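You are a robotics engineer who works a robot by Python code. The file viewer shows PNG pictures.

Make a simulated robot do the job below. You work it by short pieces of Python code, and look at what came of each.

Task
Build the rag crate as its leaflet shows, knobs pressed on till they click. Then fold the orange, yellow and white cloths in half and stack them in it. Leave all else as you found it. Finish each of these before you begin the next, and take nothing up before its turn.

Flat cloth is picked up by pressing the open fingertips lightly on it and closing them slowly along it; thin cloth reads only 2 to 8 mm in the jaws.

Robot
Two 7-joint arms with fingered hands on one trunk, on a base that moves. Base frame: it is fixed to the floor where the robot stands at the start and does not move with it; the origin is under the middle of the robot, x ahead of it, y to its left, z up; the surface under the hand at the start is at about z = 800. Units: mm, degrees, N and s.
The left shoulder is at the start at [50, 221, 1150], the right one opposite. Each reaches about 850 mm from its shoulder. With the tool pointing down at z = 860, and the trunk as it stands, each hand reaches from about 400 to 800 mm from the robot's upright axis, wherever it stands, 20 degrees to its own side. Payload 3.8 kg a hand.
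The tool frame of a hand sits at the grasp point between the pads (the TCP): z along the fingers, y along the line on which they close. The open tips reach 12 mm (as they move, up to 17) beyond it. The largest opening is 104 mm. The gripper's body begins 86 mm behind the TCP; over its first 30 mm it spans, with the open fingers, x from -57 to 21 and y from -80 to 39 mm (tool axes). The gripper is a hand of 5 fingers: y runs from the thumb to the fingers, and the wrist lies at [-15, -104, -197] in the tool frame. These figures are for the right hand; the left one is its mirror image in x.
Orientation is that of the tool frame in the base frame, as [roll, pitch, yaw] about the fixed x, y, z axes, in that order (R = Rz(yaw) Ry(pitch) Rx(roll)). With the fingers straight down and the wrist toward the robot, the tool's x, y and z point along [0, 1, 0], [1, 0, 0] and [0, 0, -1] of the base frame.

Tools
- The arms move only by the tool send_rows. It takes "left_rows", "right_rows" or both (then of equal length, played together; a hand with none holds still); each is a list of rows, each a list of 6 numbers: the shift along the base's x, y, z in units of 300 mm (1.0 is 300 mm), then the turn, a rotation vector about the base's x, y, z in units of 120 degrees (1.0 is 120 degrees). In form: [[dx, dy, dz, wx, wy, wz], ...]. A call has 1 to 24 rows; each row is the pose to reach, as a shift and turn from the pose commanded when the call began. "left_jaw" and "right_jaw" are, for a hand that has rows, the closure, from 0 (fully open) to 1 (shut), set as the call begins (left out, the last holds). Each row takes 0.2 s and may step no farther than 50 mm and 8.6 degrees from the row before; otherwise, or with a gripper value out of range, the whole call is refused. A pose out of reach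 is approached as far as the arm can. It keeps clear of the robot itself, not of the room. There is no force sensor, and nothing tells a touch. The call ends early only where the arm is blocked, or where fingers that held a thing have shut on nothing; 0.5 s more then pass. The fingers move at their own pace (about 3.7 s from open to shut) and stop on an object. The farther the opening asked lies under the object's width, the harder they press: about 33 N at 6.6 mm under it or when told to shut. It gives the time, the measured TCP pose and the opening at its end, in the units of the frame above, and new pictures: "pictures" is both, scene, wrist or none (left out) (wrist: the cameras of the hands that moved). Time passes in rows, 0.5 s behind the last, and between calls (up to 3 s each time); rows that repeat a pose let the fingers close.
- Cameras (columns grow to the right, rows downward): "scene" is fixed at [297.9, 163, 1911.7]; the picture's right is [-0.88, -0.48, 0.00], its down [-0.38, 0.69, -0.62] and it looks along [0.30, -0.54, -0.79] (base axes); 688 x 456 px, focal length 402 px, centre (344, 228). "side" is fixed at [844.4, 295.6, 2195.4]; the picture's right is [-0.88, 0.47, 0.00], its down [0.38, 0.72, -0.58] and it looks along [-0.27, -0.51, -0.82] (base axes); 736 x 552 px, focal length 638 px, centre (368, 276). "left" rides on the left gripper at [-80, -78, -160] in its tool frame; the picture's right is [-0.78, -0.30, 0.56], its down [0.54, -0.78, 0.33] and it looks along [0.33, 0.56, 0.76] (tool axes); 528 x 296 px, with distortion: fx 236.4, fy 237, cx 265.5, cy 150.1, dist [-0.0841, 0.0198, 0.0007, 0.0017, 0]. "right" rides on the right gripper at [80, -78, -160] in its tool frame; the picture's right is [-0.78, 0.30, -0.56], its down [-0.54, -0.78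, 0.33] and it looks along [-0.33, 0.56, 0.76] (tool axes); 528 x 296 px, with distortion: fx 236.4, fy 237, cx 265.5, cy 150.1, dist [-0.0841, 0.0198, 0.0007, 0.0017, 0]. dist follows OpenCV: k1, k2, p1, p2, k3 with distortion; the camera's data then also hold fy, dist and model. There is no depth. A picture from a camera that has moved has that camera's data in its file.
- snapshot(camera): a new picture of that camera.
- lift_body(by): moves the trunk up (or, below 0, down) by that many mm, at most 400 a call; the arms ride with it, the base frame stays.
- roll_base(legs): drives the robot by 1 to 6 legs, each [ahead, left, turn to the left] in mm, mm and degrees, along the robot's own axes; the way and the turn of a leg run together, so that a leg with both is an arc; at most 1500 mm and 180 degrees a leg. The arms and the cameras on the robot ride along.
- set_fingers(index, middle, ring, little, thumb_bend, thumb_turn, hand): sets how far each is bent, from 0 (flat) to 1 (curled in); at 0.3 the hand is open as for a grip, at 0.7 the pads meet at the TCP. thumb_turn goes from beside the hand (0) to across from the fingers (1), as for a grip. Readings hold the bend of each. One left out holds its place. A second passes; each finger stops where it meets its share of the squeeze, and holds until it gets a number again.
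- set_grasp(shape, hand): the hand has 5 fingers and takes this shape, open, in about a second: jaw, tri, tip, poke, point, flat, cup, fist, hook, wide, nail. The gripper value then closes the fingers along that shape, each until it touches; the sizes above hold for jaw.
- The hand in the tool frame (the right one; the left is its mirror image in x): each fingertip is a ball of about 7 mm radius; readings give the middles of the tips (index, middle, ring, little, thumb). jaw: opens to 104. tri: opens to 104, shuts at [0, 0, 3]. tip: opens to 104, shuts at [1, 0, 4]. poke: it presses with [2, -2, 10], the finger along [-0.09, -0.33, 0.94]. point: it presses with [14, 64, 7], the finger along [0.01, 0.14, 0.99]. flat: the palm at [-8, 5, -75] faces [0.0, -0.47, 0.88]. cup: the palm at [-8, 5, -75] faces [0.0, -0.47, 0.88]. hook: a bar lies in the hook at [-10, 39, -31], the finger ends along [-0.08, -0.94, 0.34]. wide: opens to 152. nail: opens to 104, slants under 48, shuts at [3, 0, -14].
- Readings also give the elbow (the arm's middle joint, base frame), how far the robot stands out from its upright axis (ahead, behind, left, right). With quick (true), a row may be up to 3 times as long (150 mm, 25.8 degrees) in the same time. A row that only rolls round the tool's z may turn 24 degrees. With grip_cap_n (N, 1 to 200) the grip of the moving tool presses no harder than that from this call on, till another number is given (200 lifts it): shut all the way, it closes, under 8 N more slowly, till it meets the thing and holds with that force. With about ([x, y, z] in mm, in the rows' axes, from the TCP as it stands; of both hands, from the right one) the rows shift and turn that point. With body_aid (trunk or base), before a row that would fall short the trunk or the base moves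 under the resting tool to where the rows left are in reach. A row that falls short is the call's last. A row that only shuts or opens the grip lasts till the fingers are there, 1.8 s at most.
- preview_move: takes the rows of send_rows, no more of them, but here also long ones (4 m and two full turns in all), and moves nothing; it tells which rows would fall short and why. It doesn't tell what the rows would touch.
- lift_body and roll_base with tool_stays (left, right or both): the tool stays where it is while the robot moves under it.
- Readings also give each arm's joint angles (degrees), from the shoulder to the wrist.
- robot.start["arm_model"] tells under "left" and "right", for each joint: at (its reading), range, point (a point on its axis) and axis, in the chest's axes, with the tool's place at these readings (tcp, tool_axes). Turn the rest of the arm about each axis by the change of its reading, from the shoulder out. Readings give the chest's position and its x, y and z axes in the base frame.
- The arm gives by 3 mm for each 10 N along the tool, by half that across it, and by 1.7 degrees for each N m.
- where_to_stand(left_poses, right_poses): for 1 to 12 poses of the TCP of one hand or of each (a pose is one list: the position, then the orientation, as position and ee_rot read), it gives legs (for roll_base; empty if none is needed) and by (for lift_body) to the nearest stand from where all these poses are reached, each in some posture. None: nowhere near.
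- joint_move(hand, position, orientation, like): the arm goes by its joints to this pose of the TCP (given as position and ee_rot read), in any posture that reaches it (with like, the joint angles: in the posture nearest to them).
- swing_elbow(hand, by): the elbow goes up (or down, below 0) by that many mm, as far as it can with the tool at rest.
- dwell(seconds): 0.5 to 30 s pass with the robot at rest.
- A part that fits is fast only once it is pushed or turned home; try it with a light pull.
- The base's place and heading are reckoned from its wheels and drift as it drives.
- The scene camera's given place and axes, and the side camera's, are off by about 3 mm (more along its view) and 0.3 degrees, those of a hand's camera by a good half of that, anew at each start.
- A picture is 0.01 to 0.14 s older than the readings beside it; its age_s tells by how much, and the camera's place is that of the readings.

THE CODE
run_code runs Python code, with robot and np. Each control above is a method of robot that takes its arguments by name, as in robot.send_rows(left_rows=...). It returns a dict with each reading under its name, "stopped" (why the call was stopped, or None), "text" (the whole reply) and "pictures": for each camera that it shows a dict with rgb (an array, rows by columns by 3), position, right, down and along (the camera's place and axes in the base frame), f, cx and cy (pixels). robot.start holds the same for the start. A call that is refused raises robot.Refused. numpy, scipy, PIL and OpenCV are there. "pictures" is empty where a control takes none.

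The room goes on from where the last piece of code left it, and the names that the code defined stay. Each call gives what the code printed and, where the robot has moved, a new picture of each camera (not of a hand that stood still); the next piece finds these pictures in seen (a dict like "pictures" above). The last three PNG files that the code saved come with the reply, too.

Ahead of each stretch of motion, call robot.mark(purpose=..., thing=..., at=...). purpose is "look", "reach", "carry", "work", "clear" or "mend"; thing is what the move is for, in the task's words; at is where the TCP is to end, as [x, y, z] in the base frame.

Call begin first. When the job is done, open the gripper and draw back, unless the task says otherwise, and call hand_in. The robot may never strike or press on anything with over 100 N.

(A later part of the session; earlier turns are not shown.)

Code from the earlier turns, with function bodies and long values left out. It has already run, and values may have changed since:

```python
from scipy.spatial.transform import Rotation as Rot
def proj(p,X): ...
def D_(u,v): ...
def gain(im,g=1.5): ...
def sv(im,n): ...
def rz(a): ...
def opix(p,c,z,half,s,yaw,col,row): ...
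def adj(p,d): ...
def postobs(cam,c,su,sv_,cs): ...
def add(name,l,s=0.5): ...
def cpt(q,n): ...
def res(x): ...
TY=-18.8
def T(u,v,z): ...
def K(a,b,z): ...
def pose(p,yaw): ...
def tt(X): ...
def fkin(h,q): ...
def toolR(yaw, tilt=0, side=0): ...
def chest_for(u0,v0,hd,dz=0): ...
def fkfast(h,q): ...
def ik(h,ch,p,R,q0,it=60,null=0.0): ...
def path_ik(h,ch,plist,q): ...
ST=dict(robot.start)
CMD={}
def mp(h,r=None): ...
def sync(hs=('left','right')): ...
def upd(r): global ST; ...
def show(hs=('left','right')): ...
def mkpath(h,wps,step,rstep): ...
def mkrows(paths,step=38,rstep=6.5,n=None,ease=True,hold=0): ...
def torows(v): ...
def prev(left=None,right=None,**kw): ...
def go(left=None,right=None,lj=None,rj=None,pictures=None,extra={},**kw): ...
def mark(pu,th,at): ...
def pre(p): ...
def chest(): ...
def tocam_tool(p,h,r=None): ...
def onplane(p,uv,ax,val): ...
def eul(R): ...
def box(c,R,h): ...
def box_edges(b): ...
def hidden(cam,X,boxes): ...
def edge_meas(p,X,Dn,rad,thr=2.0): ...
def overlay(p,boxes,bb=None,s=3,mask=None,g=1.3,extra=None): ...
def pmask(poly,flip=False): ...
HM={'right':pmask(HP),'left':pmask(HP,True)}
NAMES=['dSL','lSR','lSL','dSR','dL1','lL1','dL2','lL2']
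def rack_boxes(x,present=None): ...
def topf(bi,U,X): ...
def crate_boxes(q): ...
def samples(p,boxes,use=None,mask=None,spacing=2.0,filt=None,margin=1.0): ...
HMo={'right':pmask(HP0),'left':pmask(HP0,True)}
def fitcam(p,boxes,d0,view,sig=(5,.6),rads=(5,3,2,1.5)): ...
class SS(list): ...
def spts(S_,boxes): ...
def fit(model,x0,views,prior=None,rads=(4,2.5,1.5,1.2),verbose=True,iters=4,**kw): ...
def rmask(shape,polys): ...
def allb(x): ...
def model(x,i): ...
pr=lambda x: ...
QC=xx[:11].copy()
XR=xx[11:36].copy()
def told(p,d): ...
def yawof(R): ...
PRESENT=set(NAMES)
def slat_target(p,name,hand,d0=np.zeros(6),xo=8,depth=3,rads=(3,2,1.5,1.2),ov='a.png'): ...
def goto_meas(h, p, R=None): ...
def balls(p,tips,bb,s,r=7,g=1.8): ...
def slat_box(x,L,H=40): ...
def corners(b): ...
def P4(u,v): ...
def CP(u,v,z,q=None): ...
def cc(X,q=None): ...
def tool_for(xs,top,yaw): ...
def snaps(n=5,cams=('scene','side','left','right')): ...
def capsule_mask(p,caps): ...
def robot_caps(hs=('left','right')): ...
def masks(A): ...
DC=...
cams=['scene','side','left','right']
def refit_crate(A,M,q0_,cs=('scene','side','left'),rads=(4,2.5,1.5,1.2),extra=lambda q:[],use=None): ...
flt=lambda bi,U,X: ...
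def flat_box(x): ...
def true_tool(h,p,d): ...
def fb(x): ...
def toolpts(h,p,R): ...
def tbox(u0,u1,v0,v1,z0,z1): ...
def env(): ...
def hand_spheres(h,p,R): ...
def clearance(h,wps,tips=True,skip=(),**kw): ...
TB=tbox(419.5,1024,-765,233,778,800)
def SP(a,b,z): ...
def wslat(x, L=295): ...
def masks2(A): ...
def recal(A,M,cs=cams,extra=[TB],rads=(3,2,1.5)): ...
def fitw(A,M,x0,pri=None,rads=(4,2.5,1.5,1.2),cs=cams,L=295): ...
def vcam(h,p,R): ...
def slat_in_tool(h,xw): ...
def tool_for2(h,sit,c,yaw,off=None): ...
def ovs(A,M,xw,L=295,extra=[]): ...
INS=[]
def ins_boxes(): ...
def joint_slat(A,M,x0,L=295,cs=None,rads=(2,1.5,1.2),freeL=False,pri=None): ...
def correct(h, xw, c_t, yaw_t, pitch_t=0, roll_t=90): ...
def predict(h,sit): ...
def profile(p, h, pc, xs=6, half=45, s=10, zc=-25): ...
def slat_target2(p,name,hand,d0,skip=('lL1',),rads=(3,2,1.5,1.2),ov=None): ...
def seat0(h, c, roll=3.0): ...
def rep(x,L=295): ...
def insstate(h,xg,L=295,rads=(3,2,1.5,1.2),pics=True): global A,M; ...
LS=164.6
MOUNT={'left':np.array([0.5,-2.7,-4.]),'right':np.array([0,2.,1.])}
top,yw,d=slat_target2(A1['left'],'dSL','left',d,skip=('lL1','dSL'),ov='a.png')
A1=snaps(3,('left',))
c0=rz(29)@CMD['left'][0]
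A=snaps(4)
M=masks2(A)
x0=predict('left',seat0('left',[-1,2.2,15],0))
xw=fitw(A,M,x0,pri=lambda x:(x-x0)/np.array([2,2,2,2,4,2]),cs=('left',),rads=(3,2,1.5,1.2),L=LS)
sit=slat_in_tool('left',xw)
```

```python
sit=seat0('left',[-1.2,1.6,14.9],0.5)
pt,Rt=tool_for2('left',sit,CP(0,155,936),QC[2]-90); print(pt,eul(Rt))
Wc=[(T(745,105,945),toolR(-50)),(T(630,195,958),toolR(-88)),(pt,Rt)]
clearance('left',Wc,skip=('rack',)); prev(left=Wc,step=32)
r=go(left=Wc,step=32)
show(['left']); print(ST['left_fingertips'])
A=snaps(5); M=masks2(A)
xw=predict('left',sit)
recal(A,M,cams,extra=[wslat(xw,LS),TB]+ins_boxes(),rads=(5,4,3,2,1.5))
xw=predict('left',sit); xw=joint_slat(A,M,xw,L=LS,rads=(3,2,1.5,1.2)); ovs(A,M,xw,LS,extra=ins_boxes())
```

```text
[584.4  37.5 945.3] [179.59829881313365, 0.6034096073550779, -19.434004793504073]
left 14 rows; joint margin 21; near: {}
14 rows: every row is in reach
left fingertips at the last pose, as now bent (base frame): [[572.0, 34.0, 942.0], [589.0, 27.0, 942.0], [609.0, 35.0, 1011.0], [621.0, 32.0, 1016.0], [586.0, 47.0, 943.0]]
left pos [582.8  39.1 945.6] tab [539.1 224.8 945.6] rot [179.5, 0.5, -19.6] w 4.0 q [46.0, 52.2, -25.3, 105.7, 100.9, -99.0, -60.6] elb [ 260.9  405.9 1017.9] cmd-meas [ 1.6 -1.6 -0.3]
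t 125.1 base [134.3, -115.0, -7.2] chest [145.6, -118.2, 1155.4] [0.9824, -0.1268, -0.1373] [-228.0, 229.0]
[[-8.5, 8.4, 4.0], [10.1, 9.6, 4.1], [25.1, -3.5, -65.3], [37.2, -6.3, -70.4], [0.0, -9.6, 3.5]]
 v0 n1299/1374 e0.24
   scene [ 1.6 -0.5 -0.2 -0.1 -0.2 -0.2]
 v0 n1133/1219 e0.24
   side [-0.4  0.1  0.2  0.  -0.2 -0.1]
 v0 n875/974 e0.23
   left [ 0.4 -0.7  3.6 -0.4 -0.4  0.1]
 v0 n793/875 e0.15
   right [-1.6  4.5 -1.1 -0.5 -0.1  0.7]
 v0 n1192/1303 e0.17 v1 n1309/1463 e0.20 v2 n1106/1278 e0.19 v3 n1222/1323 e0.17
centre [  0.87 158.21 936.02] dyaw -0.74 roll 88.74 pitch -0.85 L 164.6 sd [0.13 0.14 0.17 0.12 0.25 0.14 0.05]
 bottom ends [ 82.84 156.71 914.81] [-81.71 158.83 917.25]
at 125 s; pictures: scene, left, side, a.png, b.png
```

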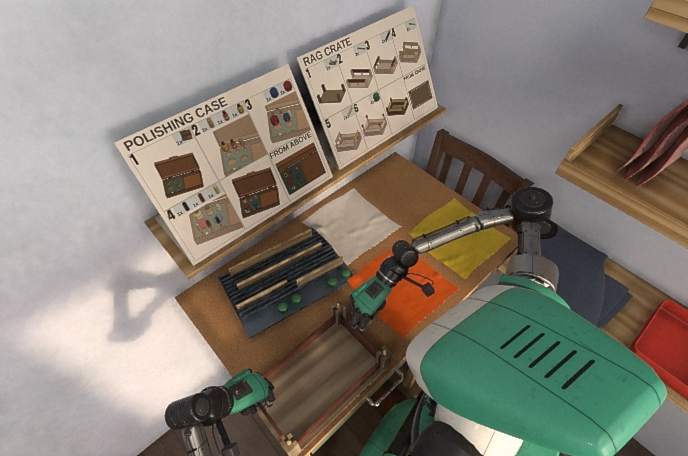

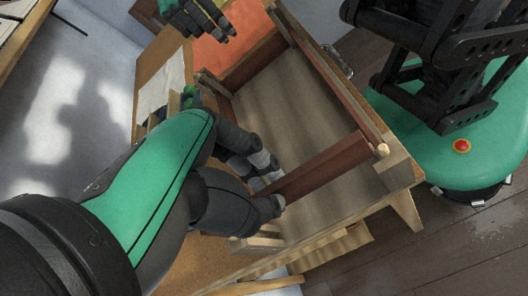

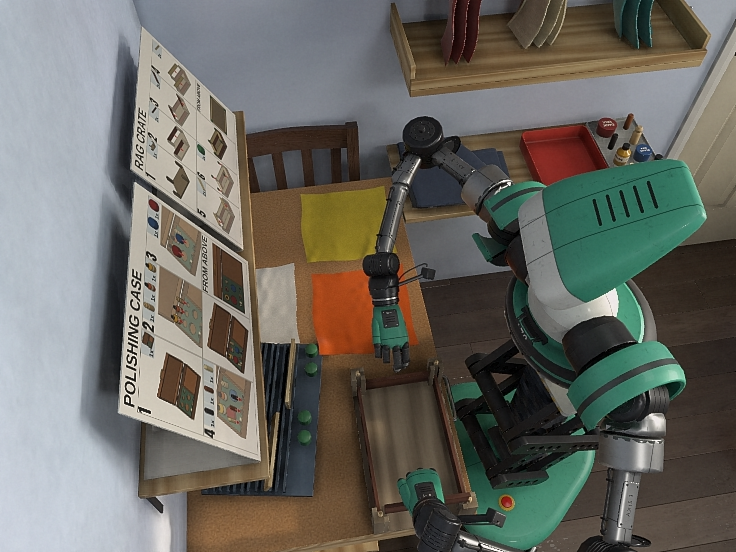

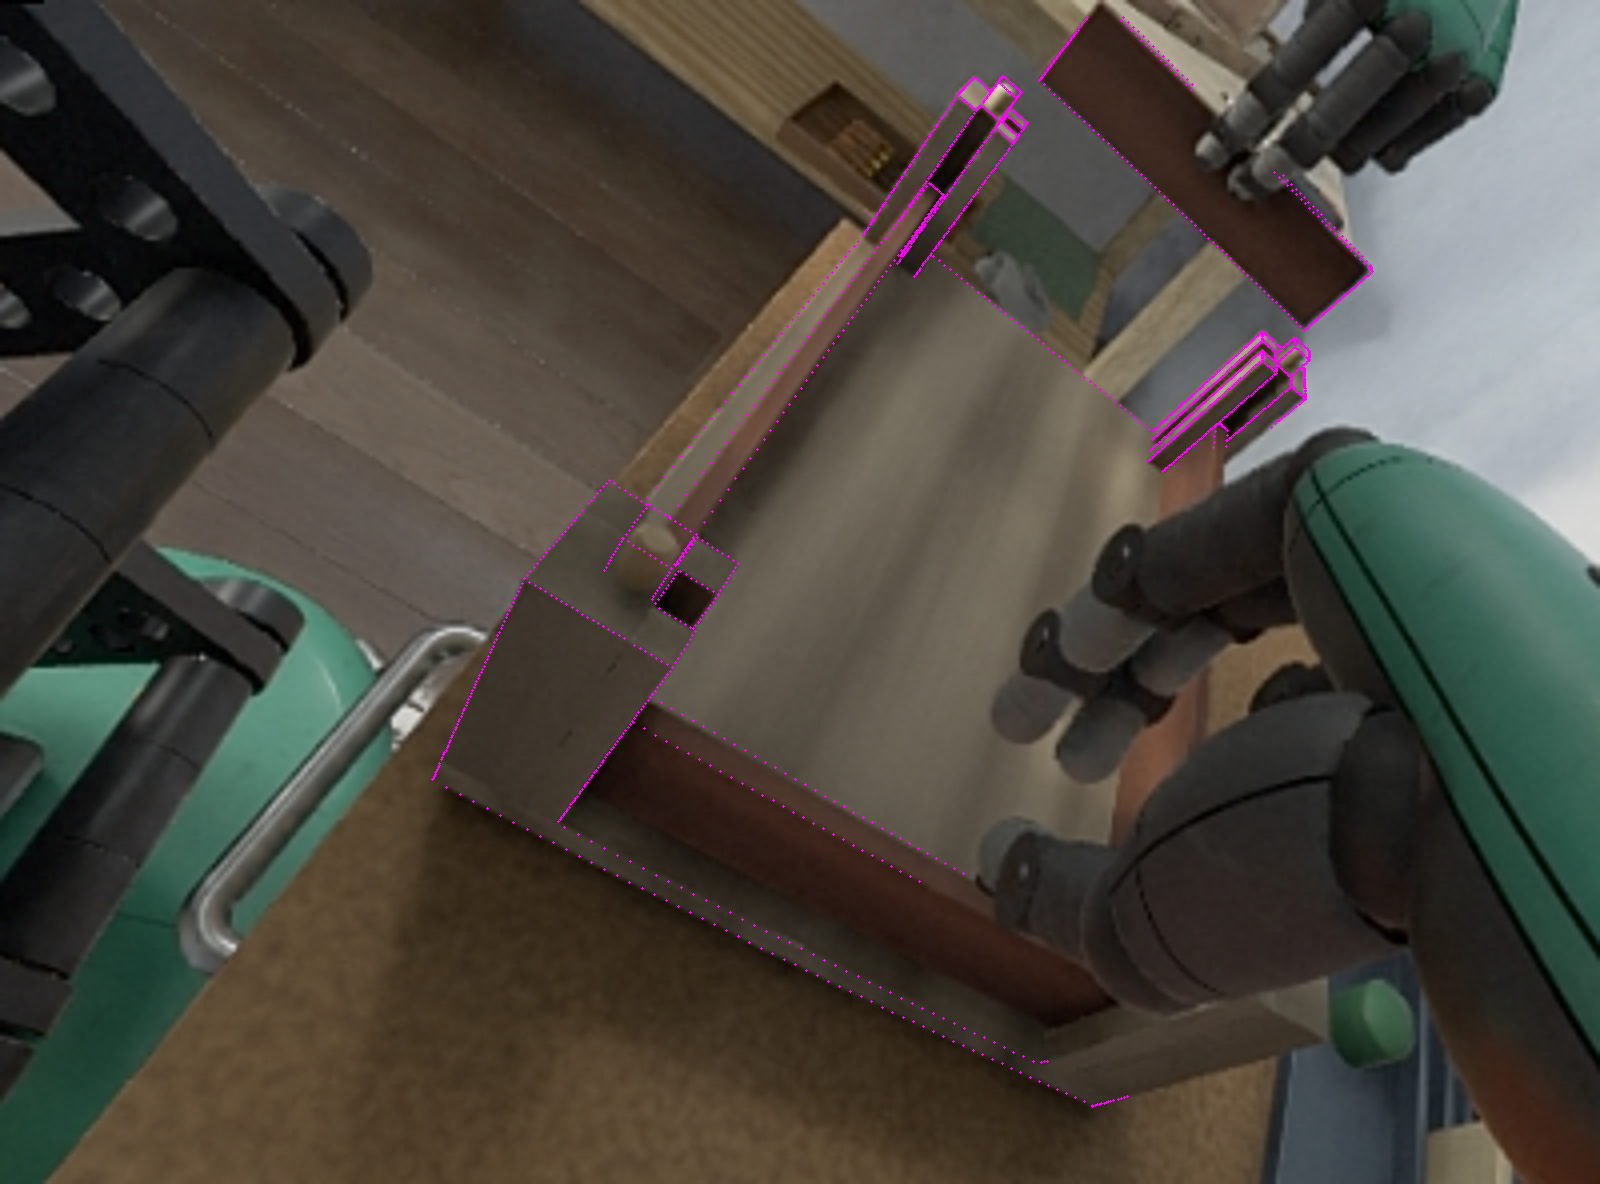

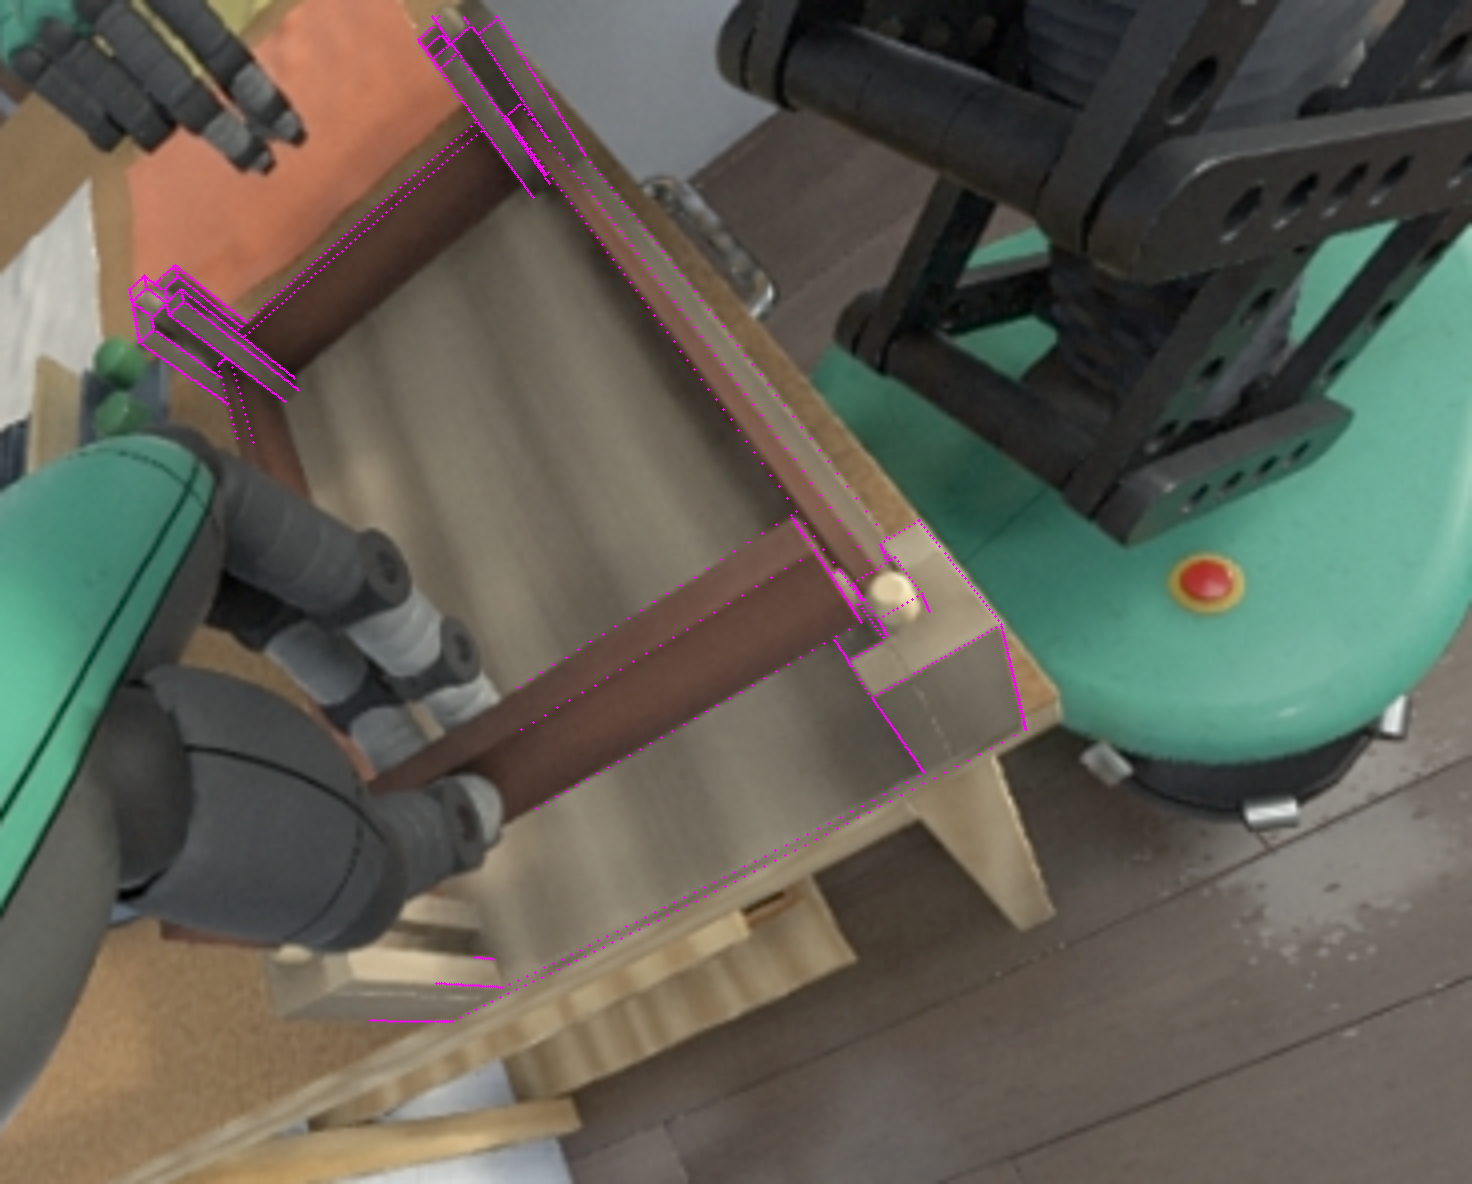

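```python
sit=slat_in_tool('left',xw); print(sit[0])
pc,Rc=correct('left',xw,CP(0,155,918.5),QC[2]-90,0)
print(pc-CMD['left'][0])
go(left=[(pc+[0,0,11],Rc),(pc,Rc)],step=7)
show(['left'])
A=snaps(6); M=masks2(A); xw=predict('left',sit); xw=joint_slat(A,M,xw,L=LS,rads=(3,2,1.5,1.2))
sv(overlay(adj(A['left'],DC['left']),crate_boxes(QC)+[wslat(xw,LS)],(200,100,440,270),6,M['left'],g=1.6),'a.png')
sv(overlay(adj(A['right'],DC['right']),crate_boxes(QC)+[wslat(xw,LS)],(230,0,370,120),8,M['right']),'c.png')
```

```text
[-1.1  0.5 14.4]
[ -2.2  -3.  -17.5]
left pos [581.3  35.4 928.3] tab [538.9 220.8 928.3] rot [-179.4, -0.4, -18.6] w 4.0 q [43.5, 52.8, -25.6, 107.5, 98.5, -96.2, -60.8] elb [ 253.8  405.6 1013.9] cmd-meas [ 0.9 -0.9 -0.5]
t 125.9 base [134.3, -115.0, -7.2] chest [145.9, -118.1, 1155.4] [0.9824, -0.1268, -0.1375] [-228.0, 229.0]
 v0 n1193/1302 e0.18 v1 n1291/1453 e0.21 v2 n919/1088 e0.20 v3 n1242/1342 e0.16
centre [  1.21 154.63 918.86] dyaw 0.48 roll 89.63 pitch 0.14 L 164.6 sd [0.12 0.14 0.19 0.12 0.25 0.14 0.05]
 bottom ends [ 83.56 155.19 899.06] [-81.03 153.81 898.66]
at 126 s; pictures: scene, left, side, a.png, c.png
```

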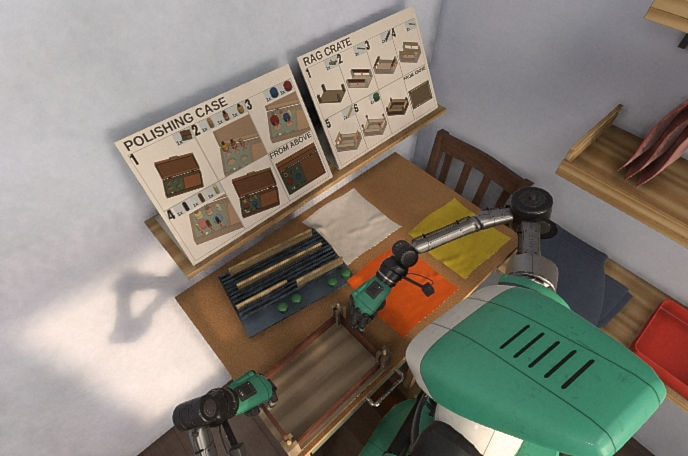

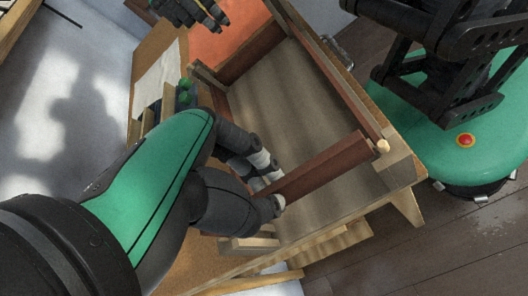

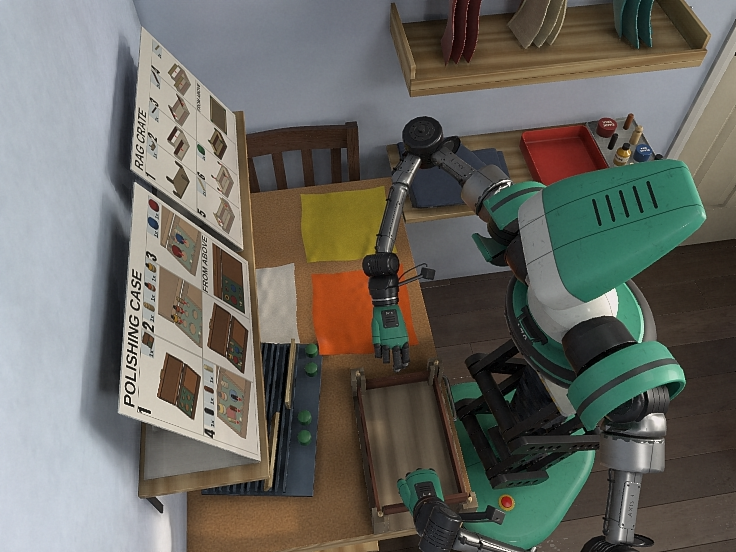

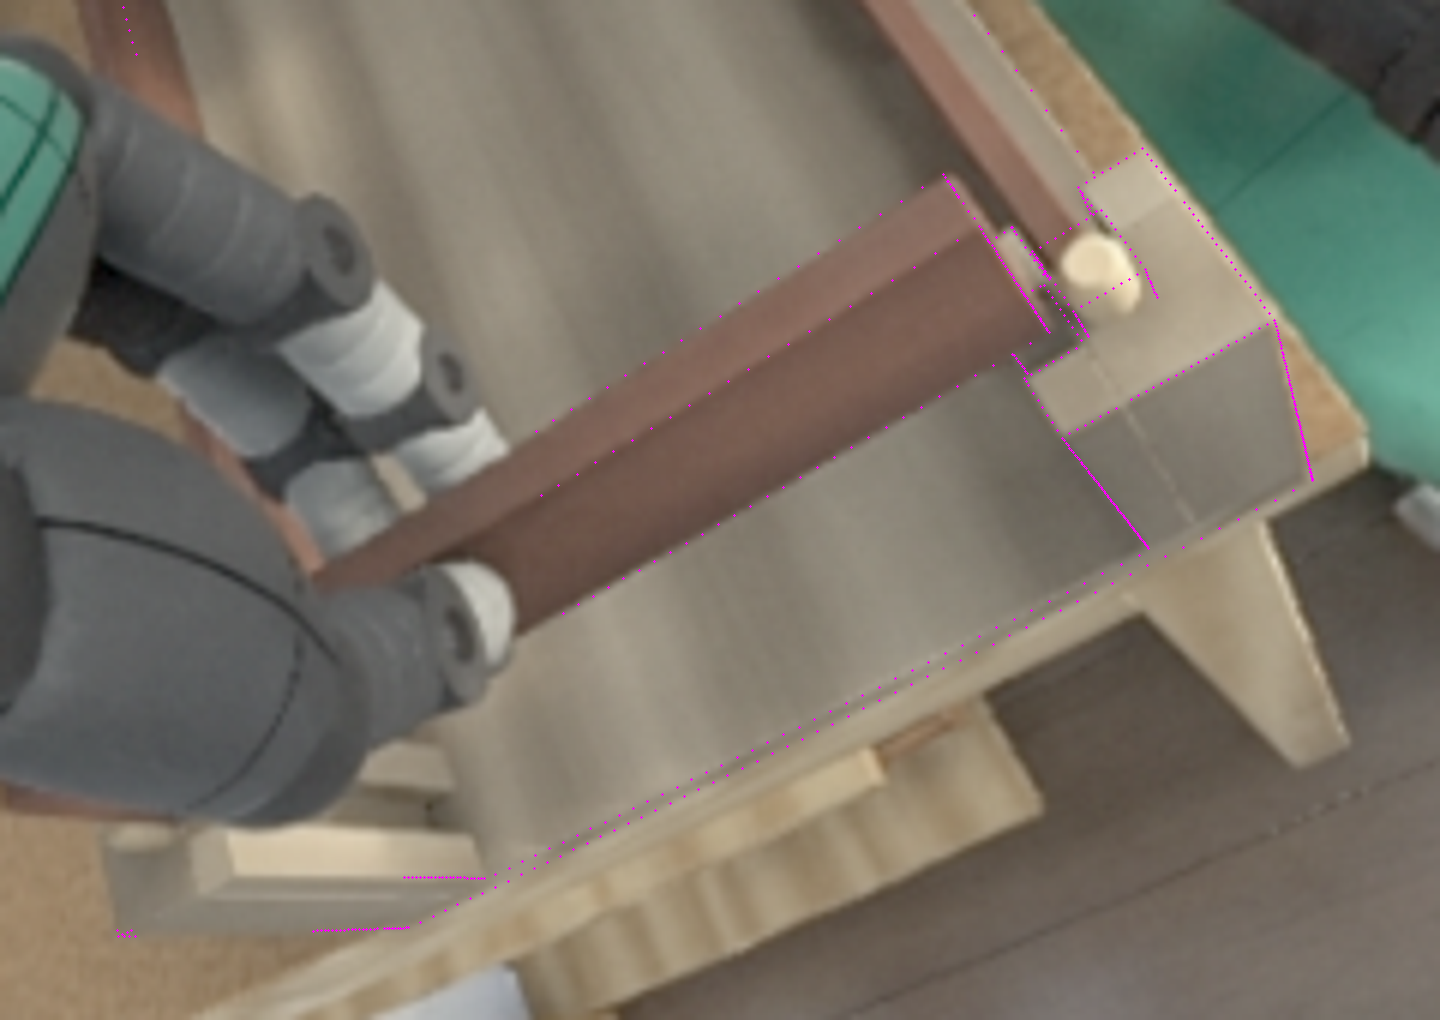

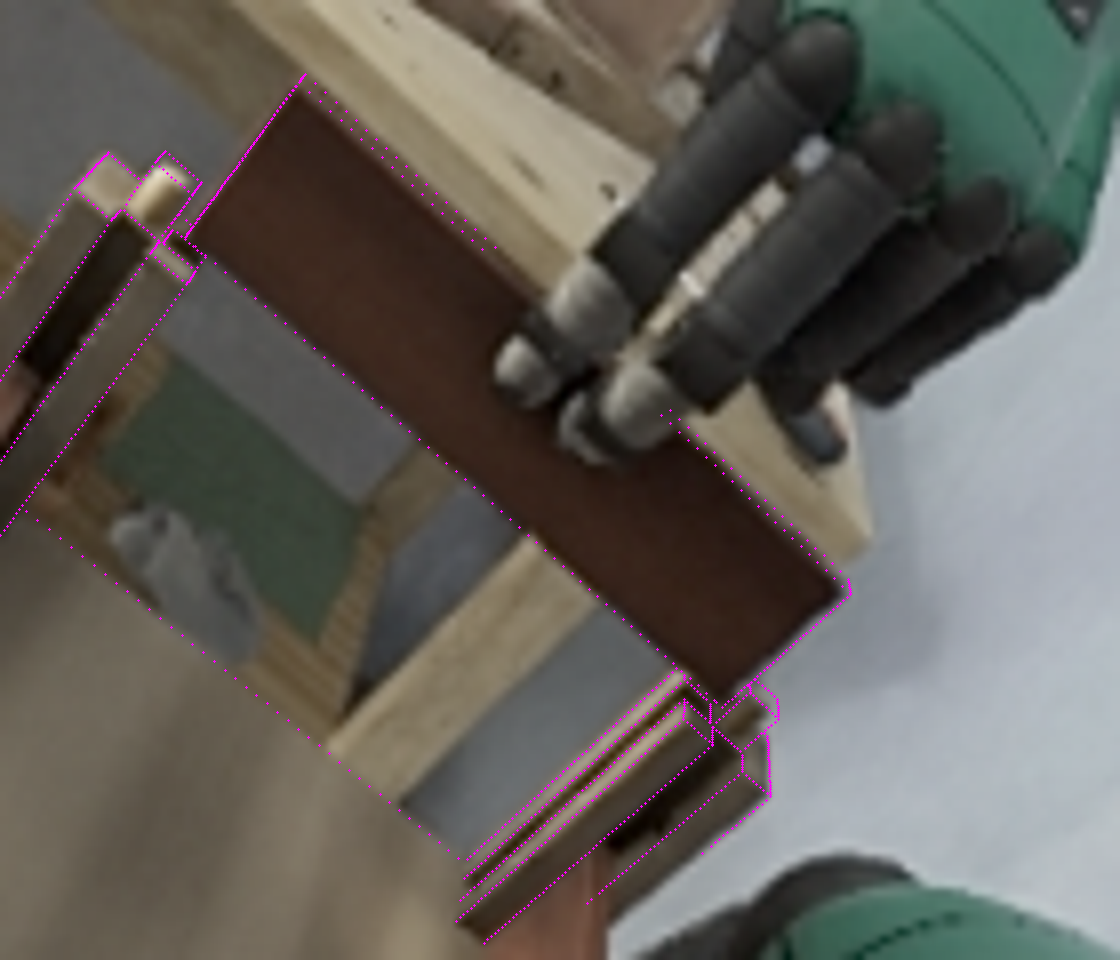

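```python
sit=slat_in_tool('left',xw)
pc,Rc=correct('left',xw,CP(0,155,917),QC[2]-90+0.05,0.14,89.8)
go(left=[(pc,Rc)],n=2,ease=False)
show(['left'])
A=snaps(5); M=masks2(A); xw=predict('left',sit); xw=joint_slat(A,M,xw,L=LS,rads=(2,1.5,1.2))
```

```text
left pos [580.   35.9 925.8] tab [537.5 220.9 925.8] rot [-179.1, -0.1, -19.1] w 4.0 q [43.5, 52.8, -26.0, 107.4, 98.4, -96.5, -61.1] elb [ 253.8  405.6 1013.9] cmd-meas [ 1.1 -0.7  0.2]
t 126.6 base [134.3, -115.0, -7.2] chest [145.7, -118.3, 1155.4] [0.9824, -0.1267, -0.1374] [-228.0, 229.0]
 v0 n1183/1290 e0.18 v1 n1306/1449 e0.20 v2 n937/1084 e0.19 v3 n1203/1323 e0.16
centre [ -0.76 154.74 916.24] dyaw 0.09 roll 90.07 pitch 0.21 L 164.6 sd [0.12 0.14 0.19 0.12 0.25 0.15 0.05]
 bottom ends [ 81.6  154.9  896.53] [-82.99 154.63 895.94]
at 127 s; pictures: scene, side
```

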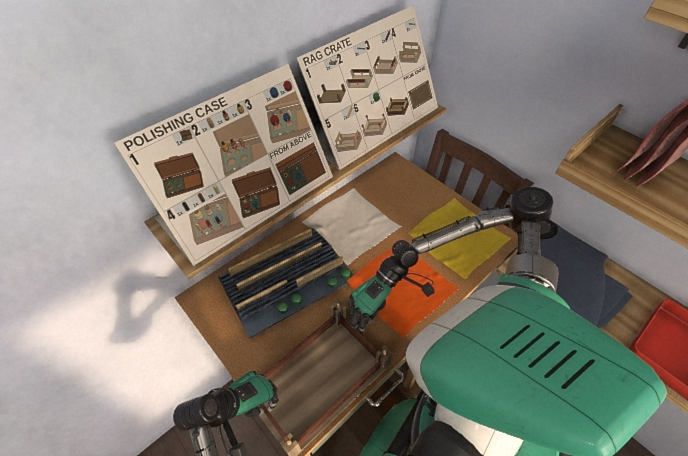

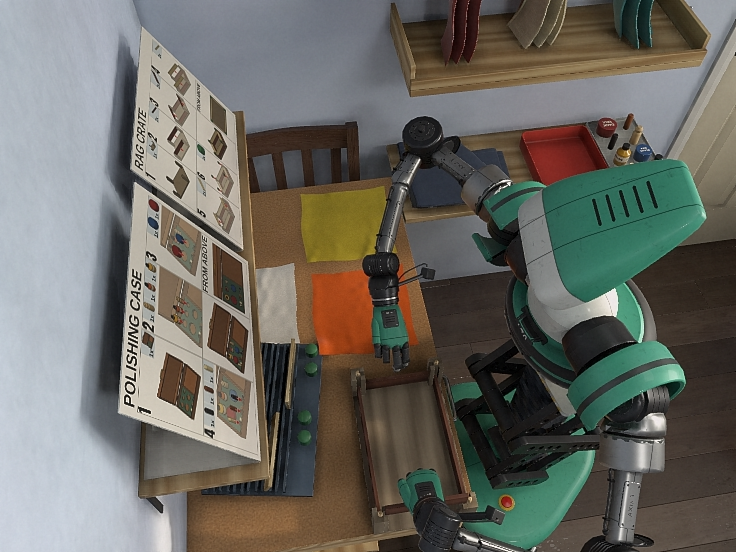

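```python
sit=slat_in_tool('left',xw)
p,R=CMD['left']; dl=rz(QC[2])@np.array([0.4,0.2,0])
go(left=[(p+dl+[0,0,-1.5],R),(p+dl+[0,0,-13],R)],step=3.8,ease=False)
show(['left'])
A=snaps(4); M=masks2(A); xw=joint_slat(A,M,predict('left',sit),L=LS,rads=(3,2,1.5,1.2))
e=CMD['left'][0]-mp('left')[0]
if e[2]>-1.6 and xw[2]<905.5 and abs(xw[5])<1.5:
    p,R=CMD['left']; c=cc(xw[:3]); dl=rz(QC[2])@np.array([-c[0]*.6,(155-c[1])*.6,0]); dz=xw[2]-832+1.5
    go(left=[(p+dl+[0,0,-30],R),(p+dl+[0,0,-dz],R)],step=10)
    show(['left']); print(ST['left_fingertips'])
    A=snaps(4); M=masks2(A); INS.append((0,155,832,90,LS))
    recal(A,M,cams,extra=[TB]+ins_boxes())
sv(overlay(adj(A['left'],DC['left']),crate_boxes(QC)+ins_boxes(),(200,60,440,270),5,M['left'],g=1.6),'a.png')
sv(overlay(adj(A['right'],DC['right']),crate_boxes(QC)+ins_boxes(),(210,0,370,130),7,M['right']),'c.png')
```

```text
left pos [580.5  36.3 913.3] tab [537.8 221.4 913.3] rot [-179.1, 0.0, -19.1] w 4.0 q [42.1, 52.7, -26.4, 107.0, 97.4, -95.4, -62.4] elb [ 251.1  404.5 1010. ] cmd-meas [ 1.1 -1.  -0.3]
t 127.8 base [134.3, -115.0, -7.2] chest [145.7, -118.2, 1155.4] [0.9824, -0.1268, -0.1374] [-228.0, 229.0]
 v0 n1191/1301 e0.18 v1 n1314/1465 e0.20 v2 n878/1016 e0.20 v3 n1149/1272 e0.16
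centre [  0.33 155.51 903.63] dyaw -0.13 roll 90.18 pitch -0.06 L 164.6 sd [0.12 0.15 0.2  0.14 0.25 0.17 0.05]
 bottom ends [ 82.6  155.38 883.55] [-81.99 155.76 883.71]
left pos [579.9  35.8 842.4] tab [537.4 220.8 842.4] rot [-179.1, -0.1, -19.1] w 4.2 q [36.0, 52.6, -30.0, 104.0, 93.1, -88.2, -69.3] elb [235.4 400.3 996.2] cmd-meas [ 1.4 -0.8 -2.5]
t 129.9 base [134.3, -115.0, -7.2] chest [145.4, -118.3, 1155.3] [0.9824, -0.1267, -0.1371] [-228.0, 229.0]
[[-9.3, 8.0, 3.1], [9.4, 7.6, 3.3], [25.1, -3.5, -65.3], [37.2, -6.3, -70.4], [0.0, -9.6, 3.5]]
 v0 n1337/1421 e0.23
   scene [ 1.   0.  -0.4 -0.1 -0.2 -0.2]
 v0 n1361/1448 e0.23
   side [-1.2  0.8  1.   0.  -0.2 -0.1]
 v0 n739/814 e0.24
   left [ 1.3 -0.6  4.  -0.3 -0.4  0. ]
 v0 n708/796 e0.15
   right [-1.6  4.5 -1.3 -0.5 -0.1  0.7]
at 130 s; pictures: scene, left, side, a.png, c.png
```

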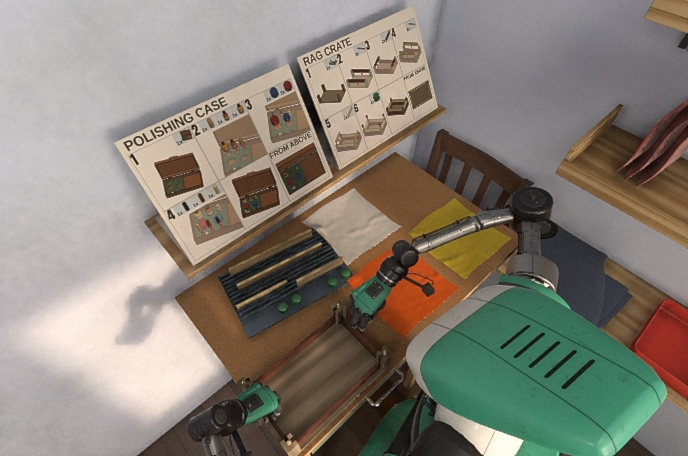

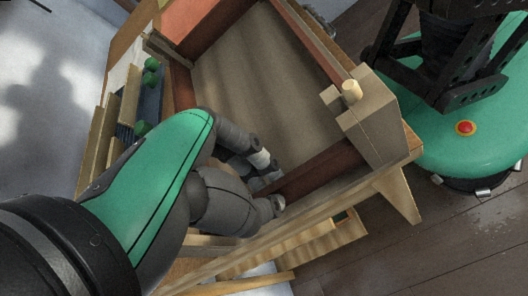

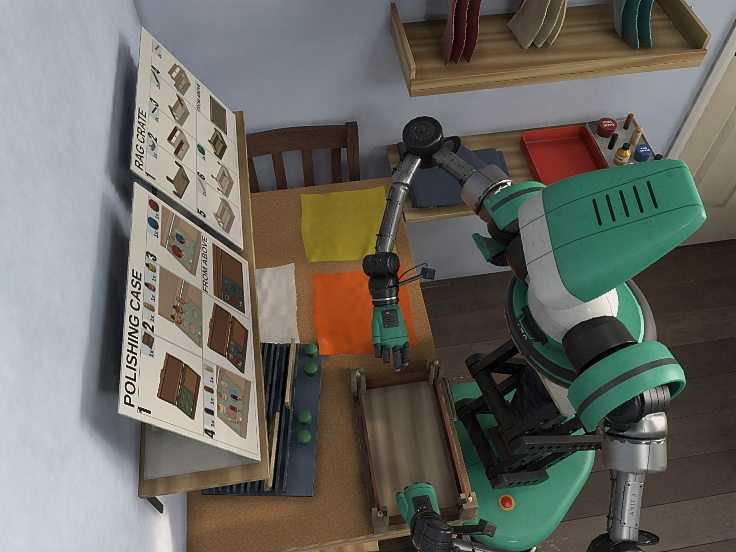

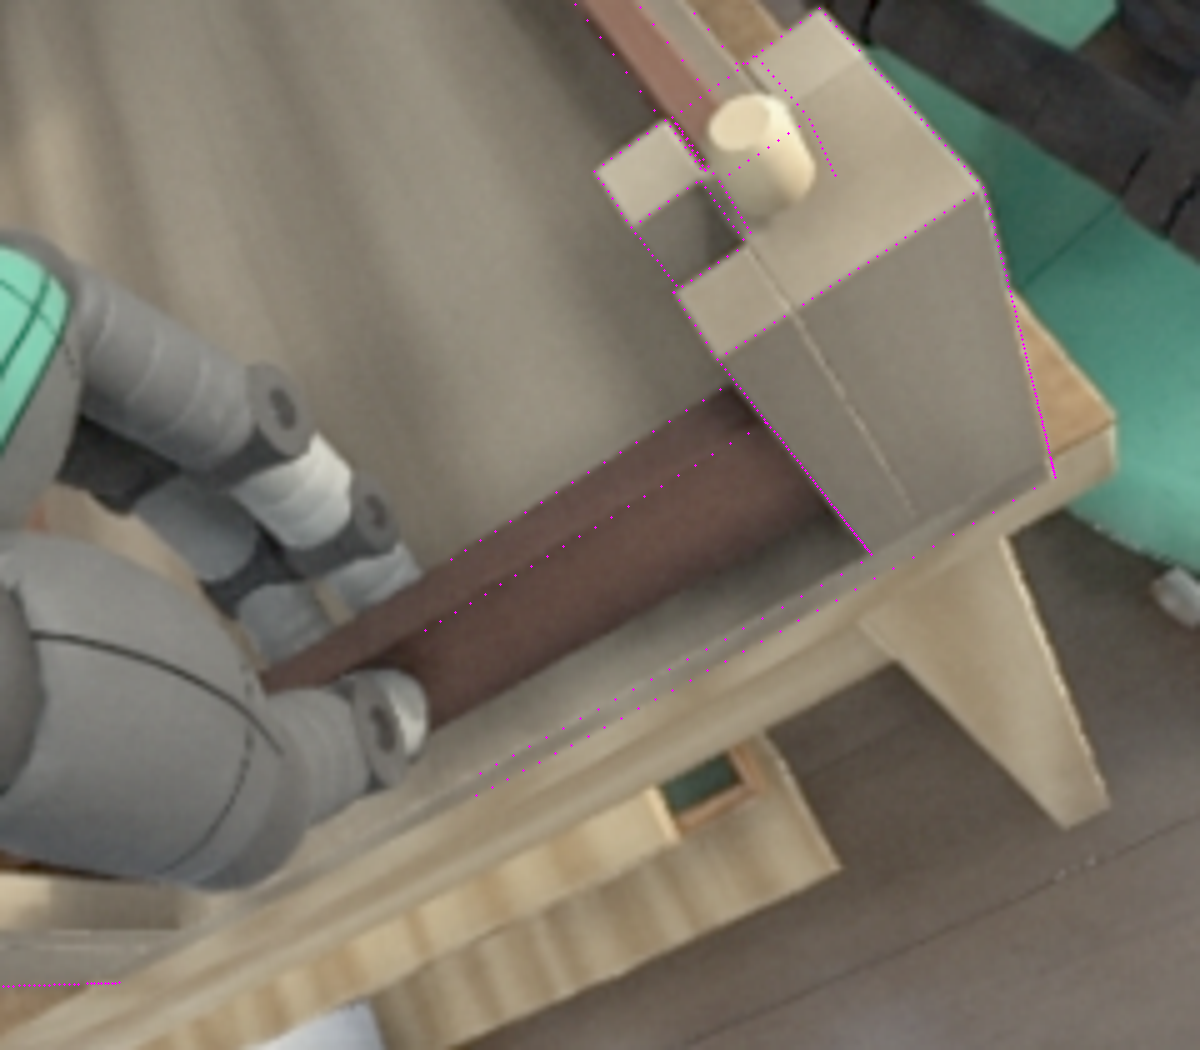

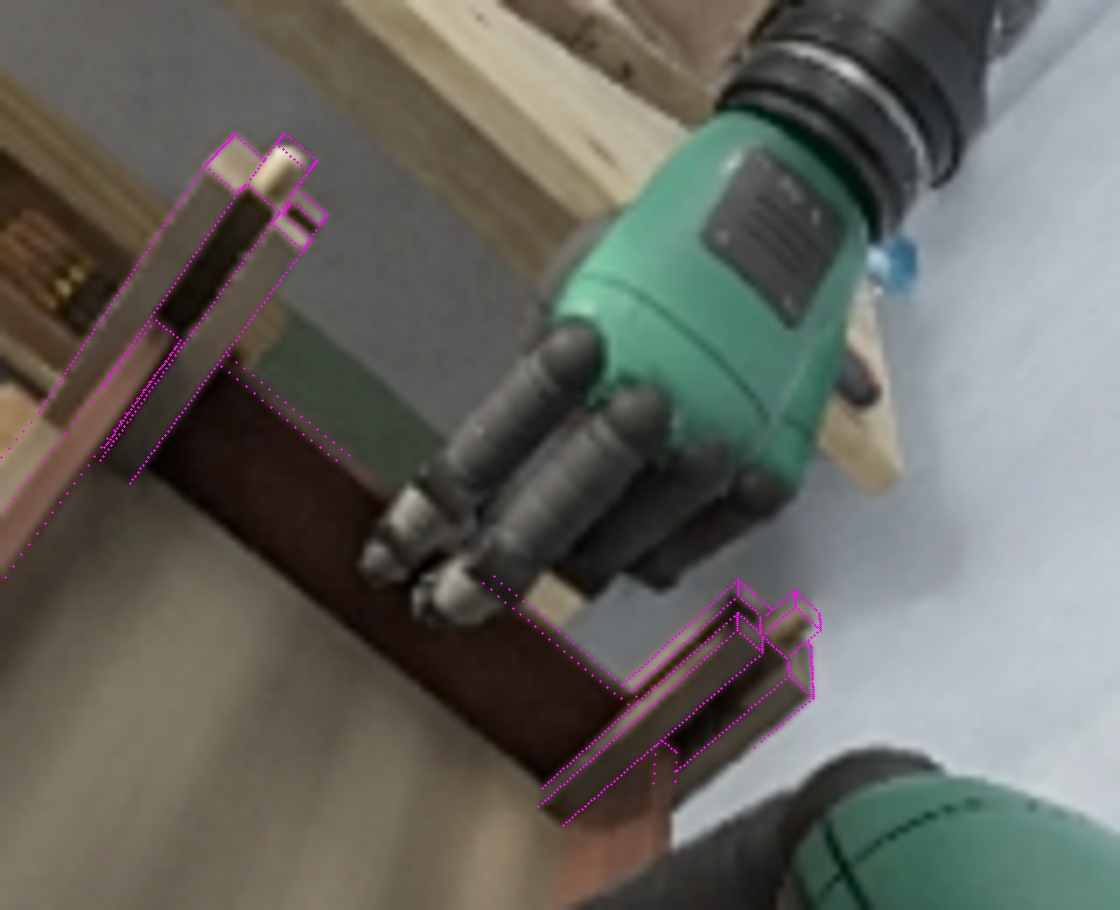

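```python
pl,Rl=T(610,325,950),toolR(TY-45,12,-25)
v=vcam('left',pl,Rl); print(proj(v,np.array([CP(-90,155,895),CP(-90,-147,935),CP(90,155,895),CP(90,-147,935)])).ravel())
p,R=CMD['left']
Wl_=[(p+[0,0,36],R),(T(555,255,935),toolR(TY-78,4,-8)),(pl,Rl)]
Wr=[(T(600,-110,950),toolR(45,12)),(T(740,-110,925),toolR(-10,10)),(K(874,81,868),toolR(-29.4,9))]
clearance('left',Wl_); clearance('right',Wr,skip=('rack',)); prev(left=Wl_,right=Wr)
```

```text
[487.  187.3 490.8  15.5 308.2 145.7 368.9  18.1]
left 10 rows; joint margin 20; near: {}
right 19 rows; joint margin 9; near: {}
19 rows: every row is in reach
left fingertips at the last pose, as now bent (base frame): [[676.0, 101.0, 954.0], [692.0, 107.0, 946.0], [720.0, 147.0, 997.0], [731.0, 154.0, 996.0], [676.0, 119.0, 946.0]]
right fingertips at the last pose, as now bent (base frame): [[821.0, -352.0, 867.0], [813.0, -367.0, 867.0], [778.0, -367.0, 922.0], [770.0, -376.0, 928.0], [791.0, -346.0, 863.0]]
at 130 s; pictures: scene, side
```

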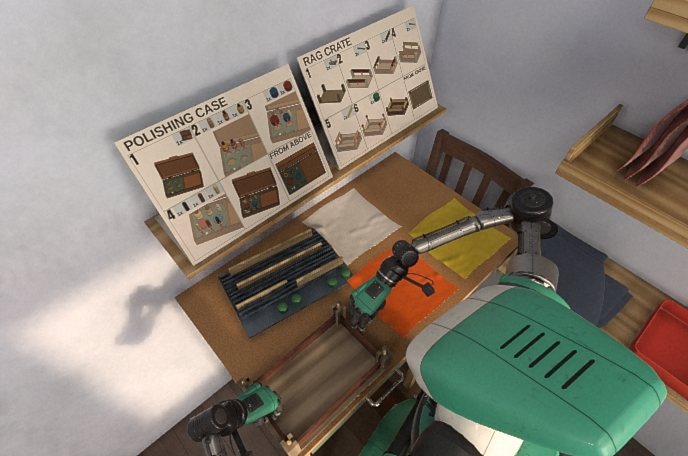

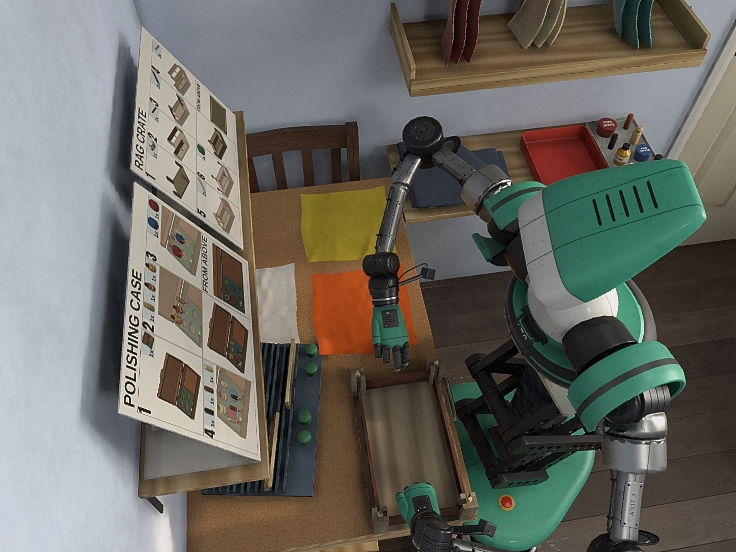

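```python
mark('clear','dark short slat',pl)
go(left=[(p+[0,0,2],R)],n=2,ease=False,lj=1-22/104)
print(ST['left_gripper_width'])
mark('reach','light long slat',K(877,82,835))
go(left=Wl_,right=Wr,rj=1-22/104)
show(['left','right']); print(ST['right_fingertips'])
A=snaps(5); M=masks2(A)
top,yw,d=slat_target2(A['right'],'lL2','right',np.array([0.5,2,-.5,-.2,-.3,.3]),skip=('lL1','lSL'))
DC['right']=d.copy()
def fit_rack_slat(name,h,L,roll0,da0):
    b=rack_boxes(XR)[NAMES.index(name)]; x0=np.r_[b[0]+rz(-29)@[da0,0,0],-29,roll0,0]
    others=rack_boxes(XR,PRESENT-{name}); pa=adj(A[h],DC[h])
    x=fit(lambda x,i:(pa,[wslat(x,L)]+others),x0,[dict(use=[0],mask=HMo[h] if ST[h+'_gripper_width']>30 else HM[h],filt=topf2)],lambda x:(x-x0)/np.array([3,3,.4,.5,5,.1]),rads=(4,3,2,1.5,1.2))
    c,Rs,_=wslat(x,L); f,Rd=told(A[h],DC[h]); tp=f(c-Rs@[20,0,0])+mp(h)[1]@MOUNT[h]
    print(name,'K centre',rz(29)@c,'yaw %.2f roll %.1f'%(x[3],x[4]),'told top',rz(29)@tp,'told yaw %.2f'%yawof(Rd@rz(x[3])))
    sv(overlay(pa,[wslat(x,L)]+others,None,3,HM[h],g=1.6),'a.png'); return x,tp
```

```text
9.2
left pos [681.4 111.9 951. ] tab [609.  325.5 951. ] rot [166.9, 24.3, 20.6] w 21.6 q [49.2, 51.1, -20.1, 74.7, 107.2, -92.3, -41.1] elb [ 271.1  405.2 1023.9] cmd-meas [ 0.8 -0.8 -1. ]
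right pos [ 803.6 -353.   868.4] tab [874.5 -75.2 868.4] rot [171.0, -0.2, 60.6] w 19.6 q [97.1, 25.8, -106.4, 73.1, 45.8, -63.5, 87.6] elb [ 548.7 -318.1 1137. ] cmd-meas [ 0.1  0.1 -0.4]
t 135.4 base [134.3, -115.0, -7.2] chest [145.6, -118.5, 1154.5] [0.9822, -0.1267, -0.1384] [-228.0, 229.0]
[[8.3, 17.7, 3.2], [-7.9, 17.8, 4.4], [-25.2, -6.5, -54.3], [-36.8, -8.0, -61.6], [-0.2, -19.2, 2.9]]
 v0 n71/71 e0.07
d [ 0.4  2.2 -0.3 -0.3 -0.3  0.4] sd [2.7 1.3 2.6 0.2 0.3 0.2] top [ 864.3 -386.7  847.4] K [943.4  80.8 847.4] yaw -29.36
at 135 s; pictures: scene, right, left, side
```

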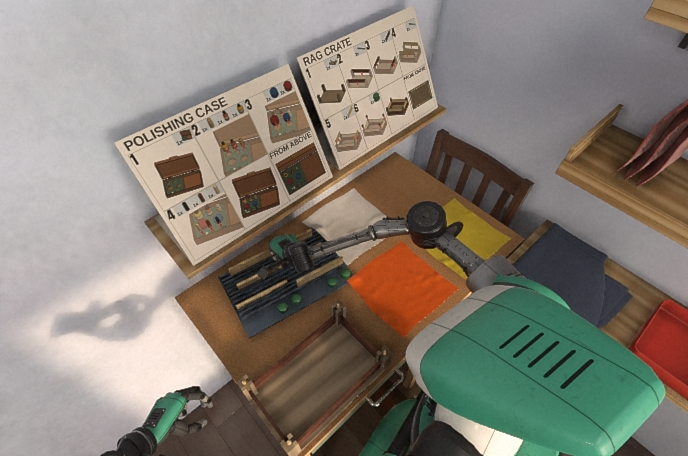

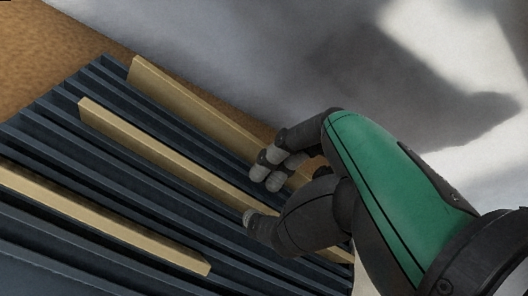

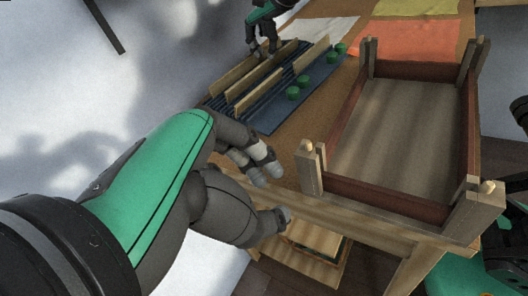

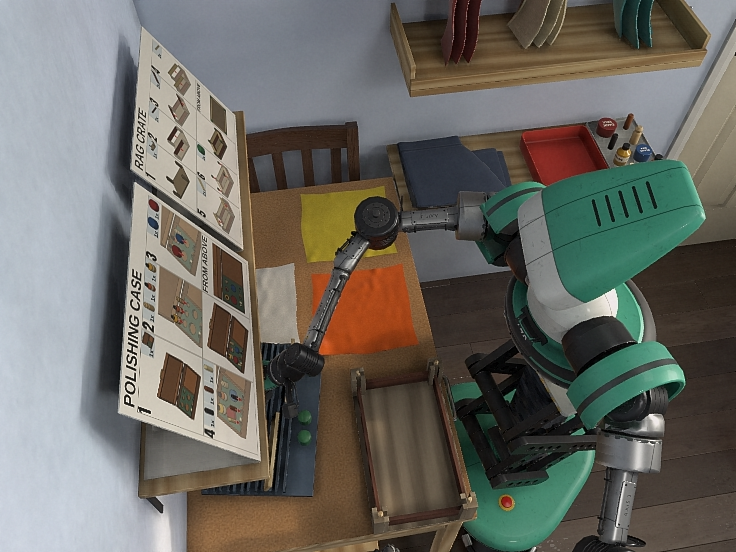

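```python
def topf2(bi,U,X): return U[0]<-0.2
x,tp=fit_rack_slat('lL1','right',295,78,-4)
print(rz(29)@mp('right')[0])
```

```text
v0 n100/100 e0.18
lL1 K centre [881.2  83.5 828.1] yaw -28.99 roll 78.5 told top [878.4  81.  846.6] told yaw -29.36
[874.   80.9 868.4]
at 135 s; pictures: a.png
```

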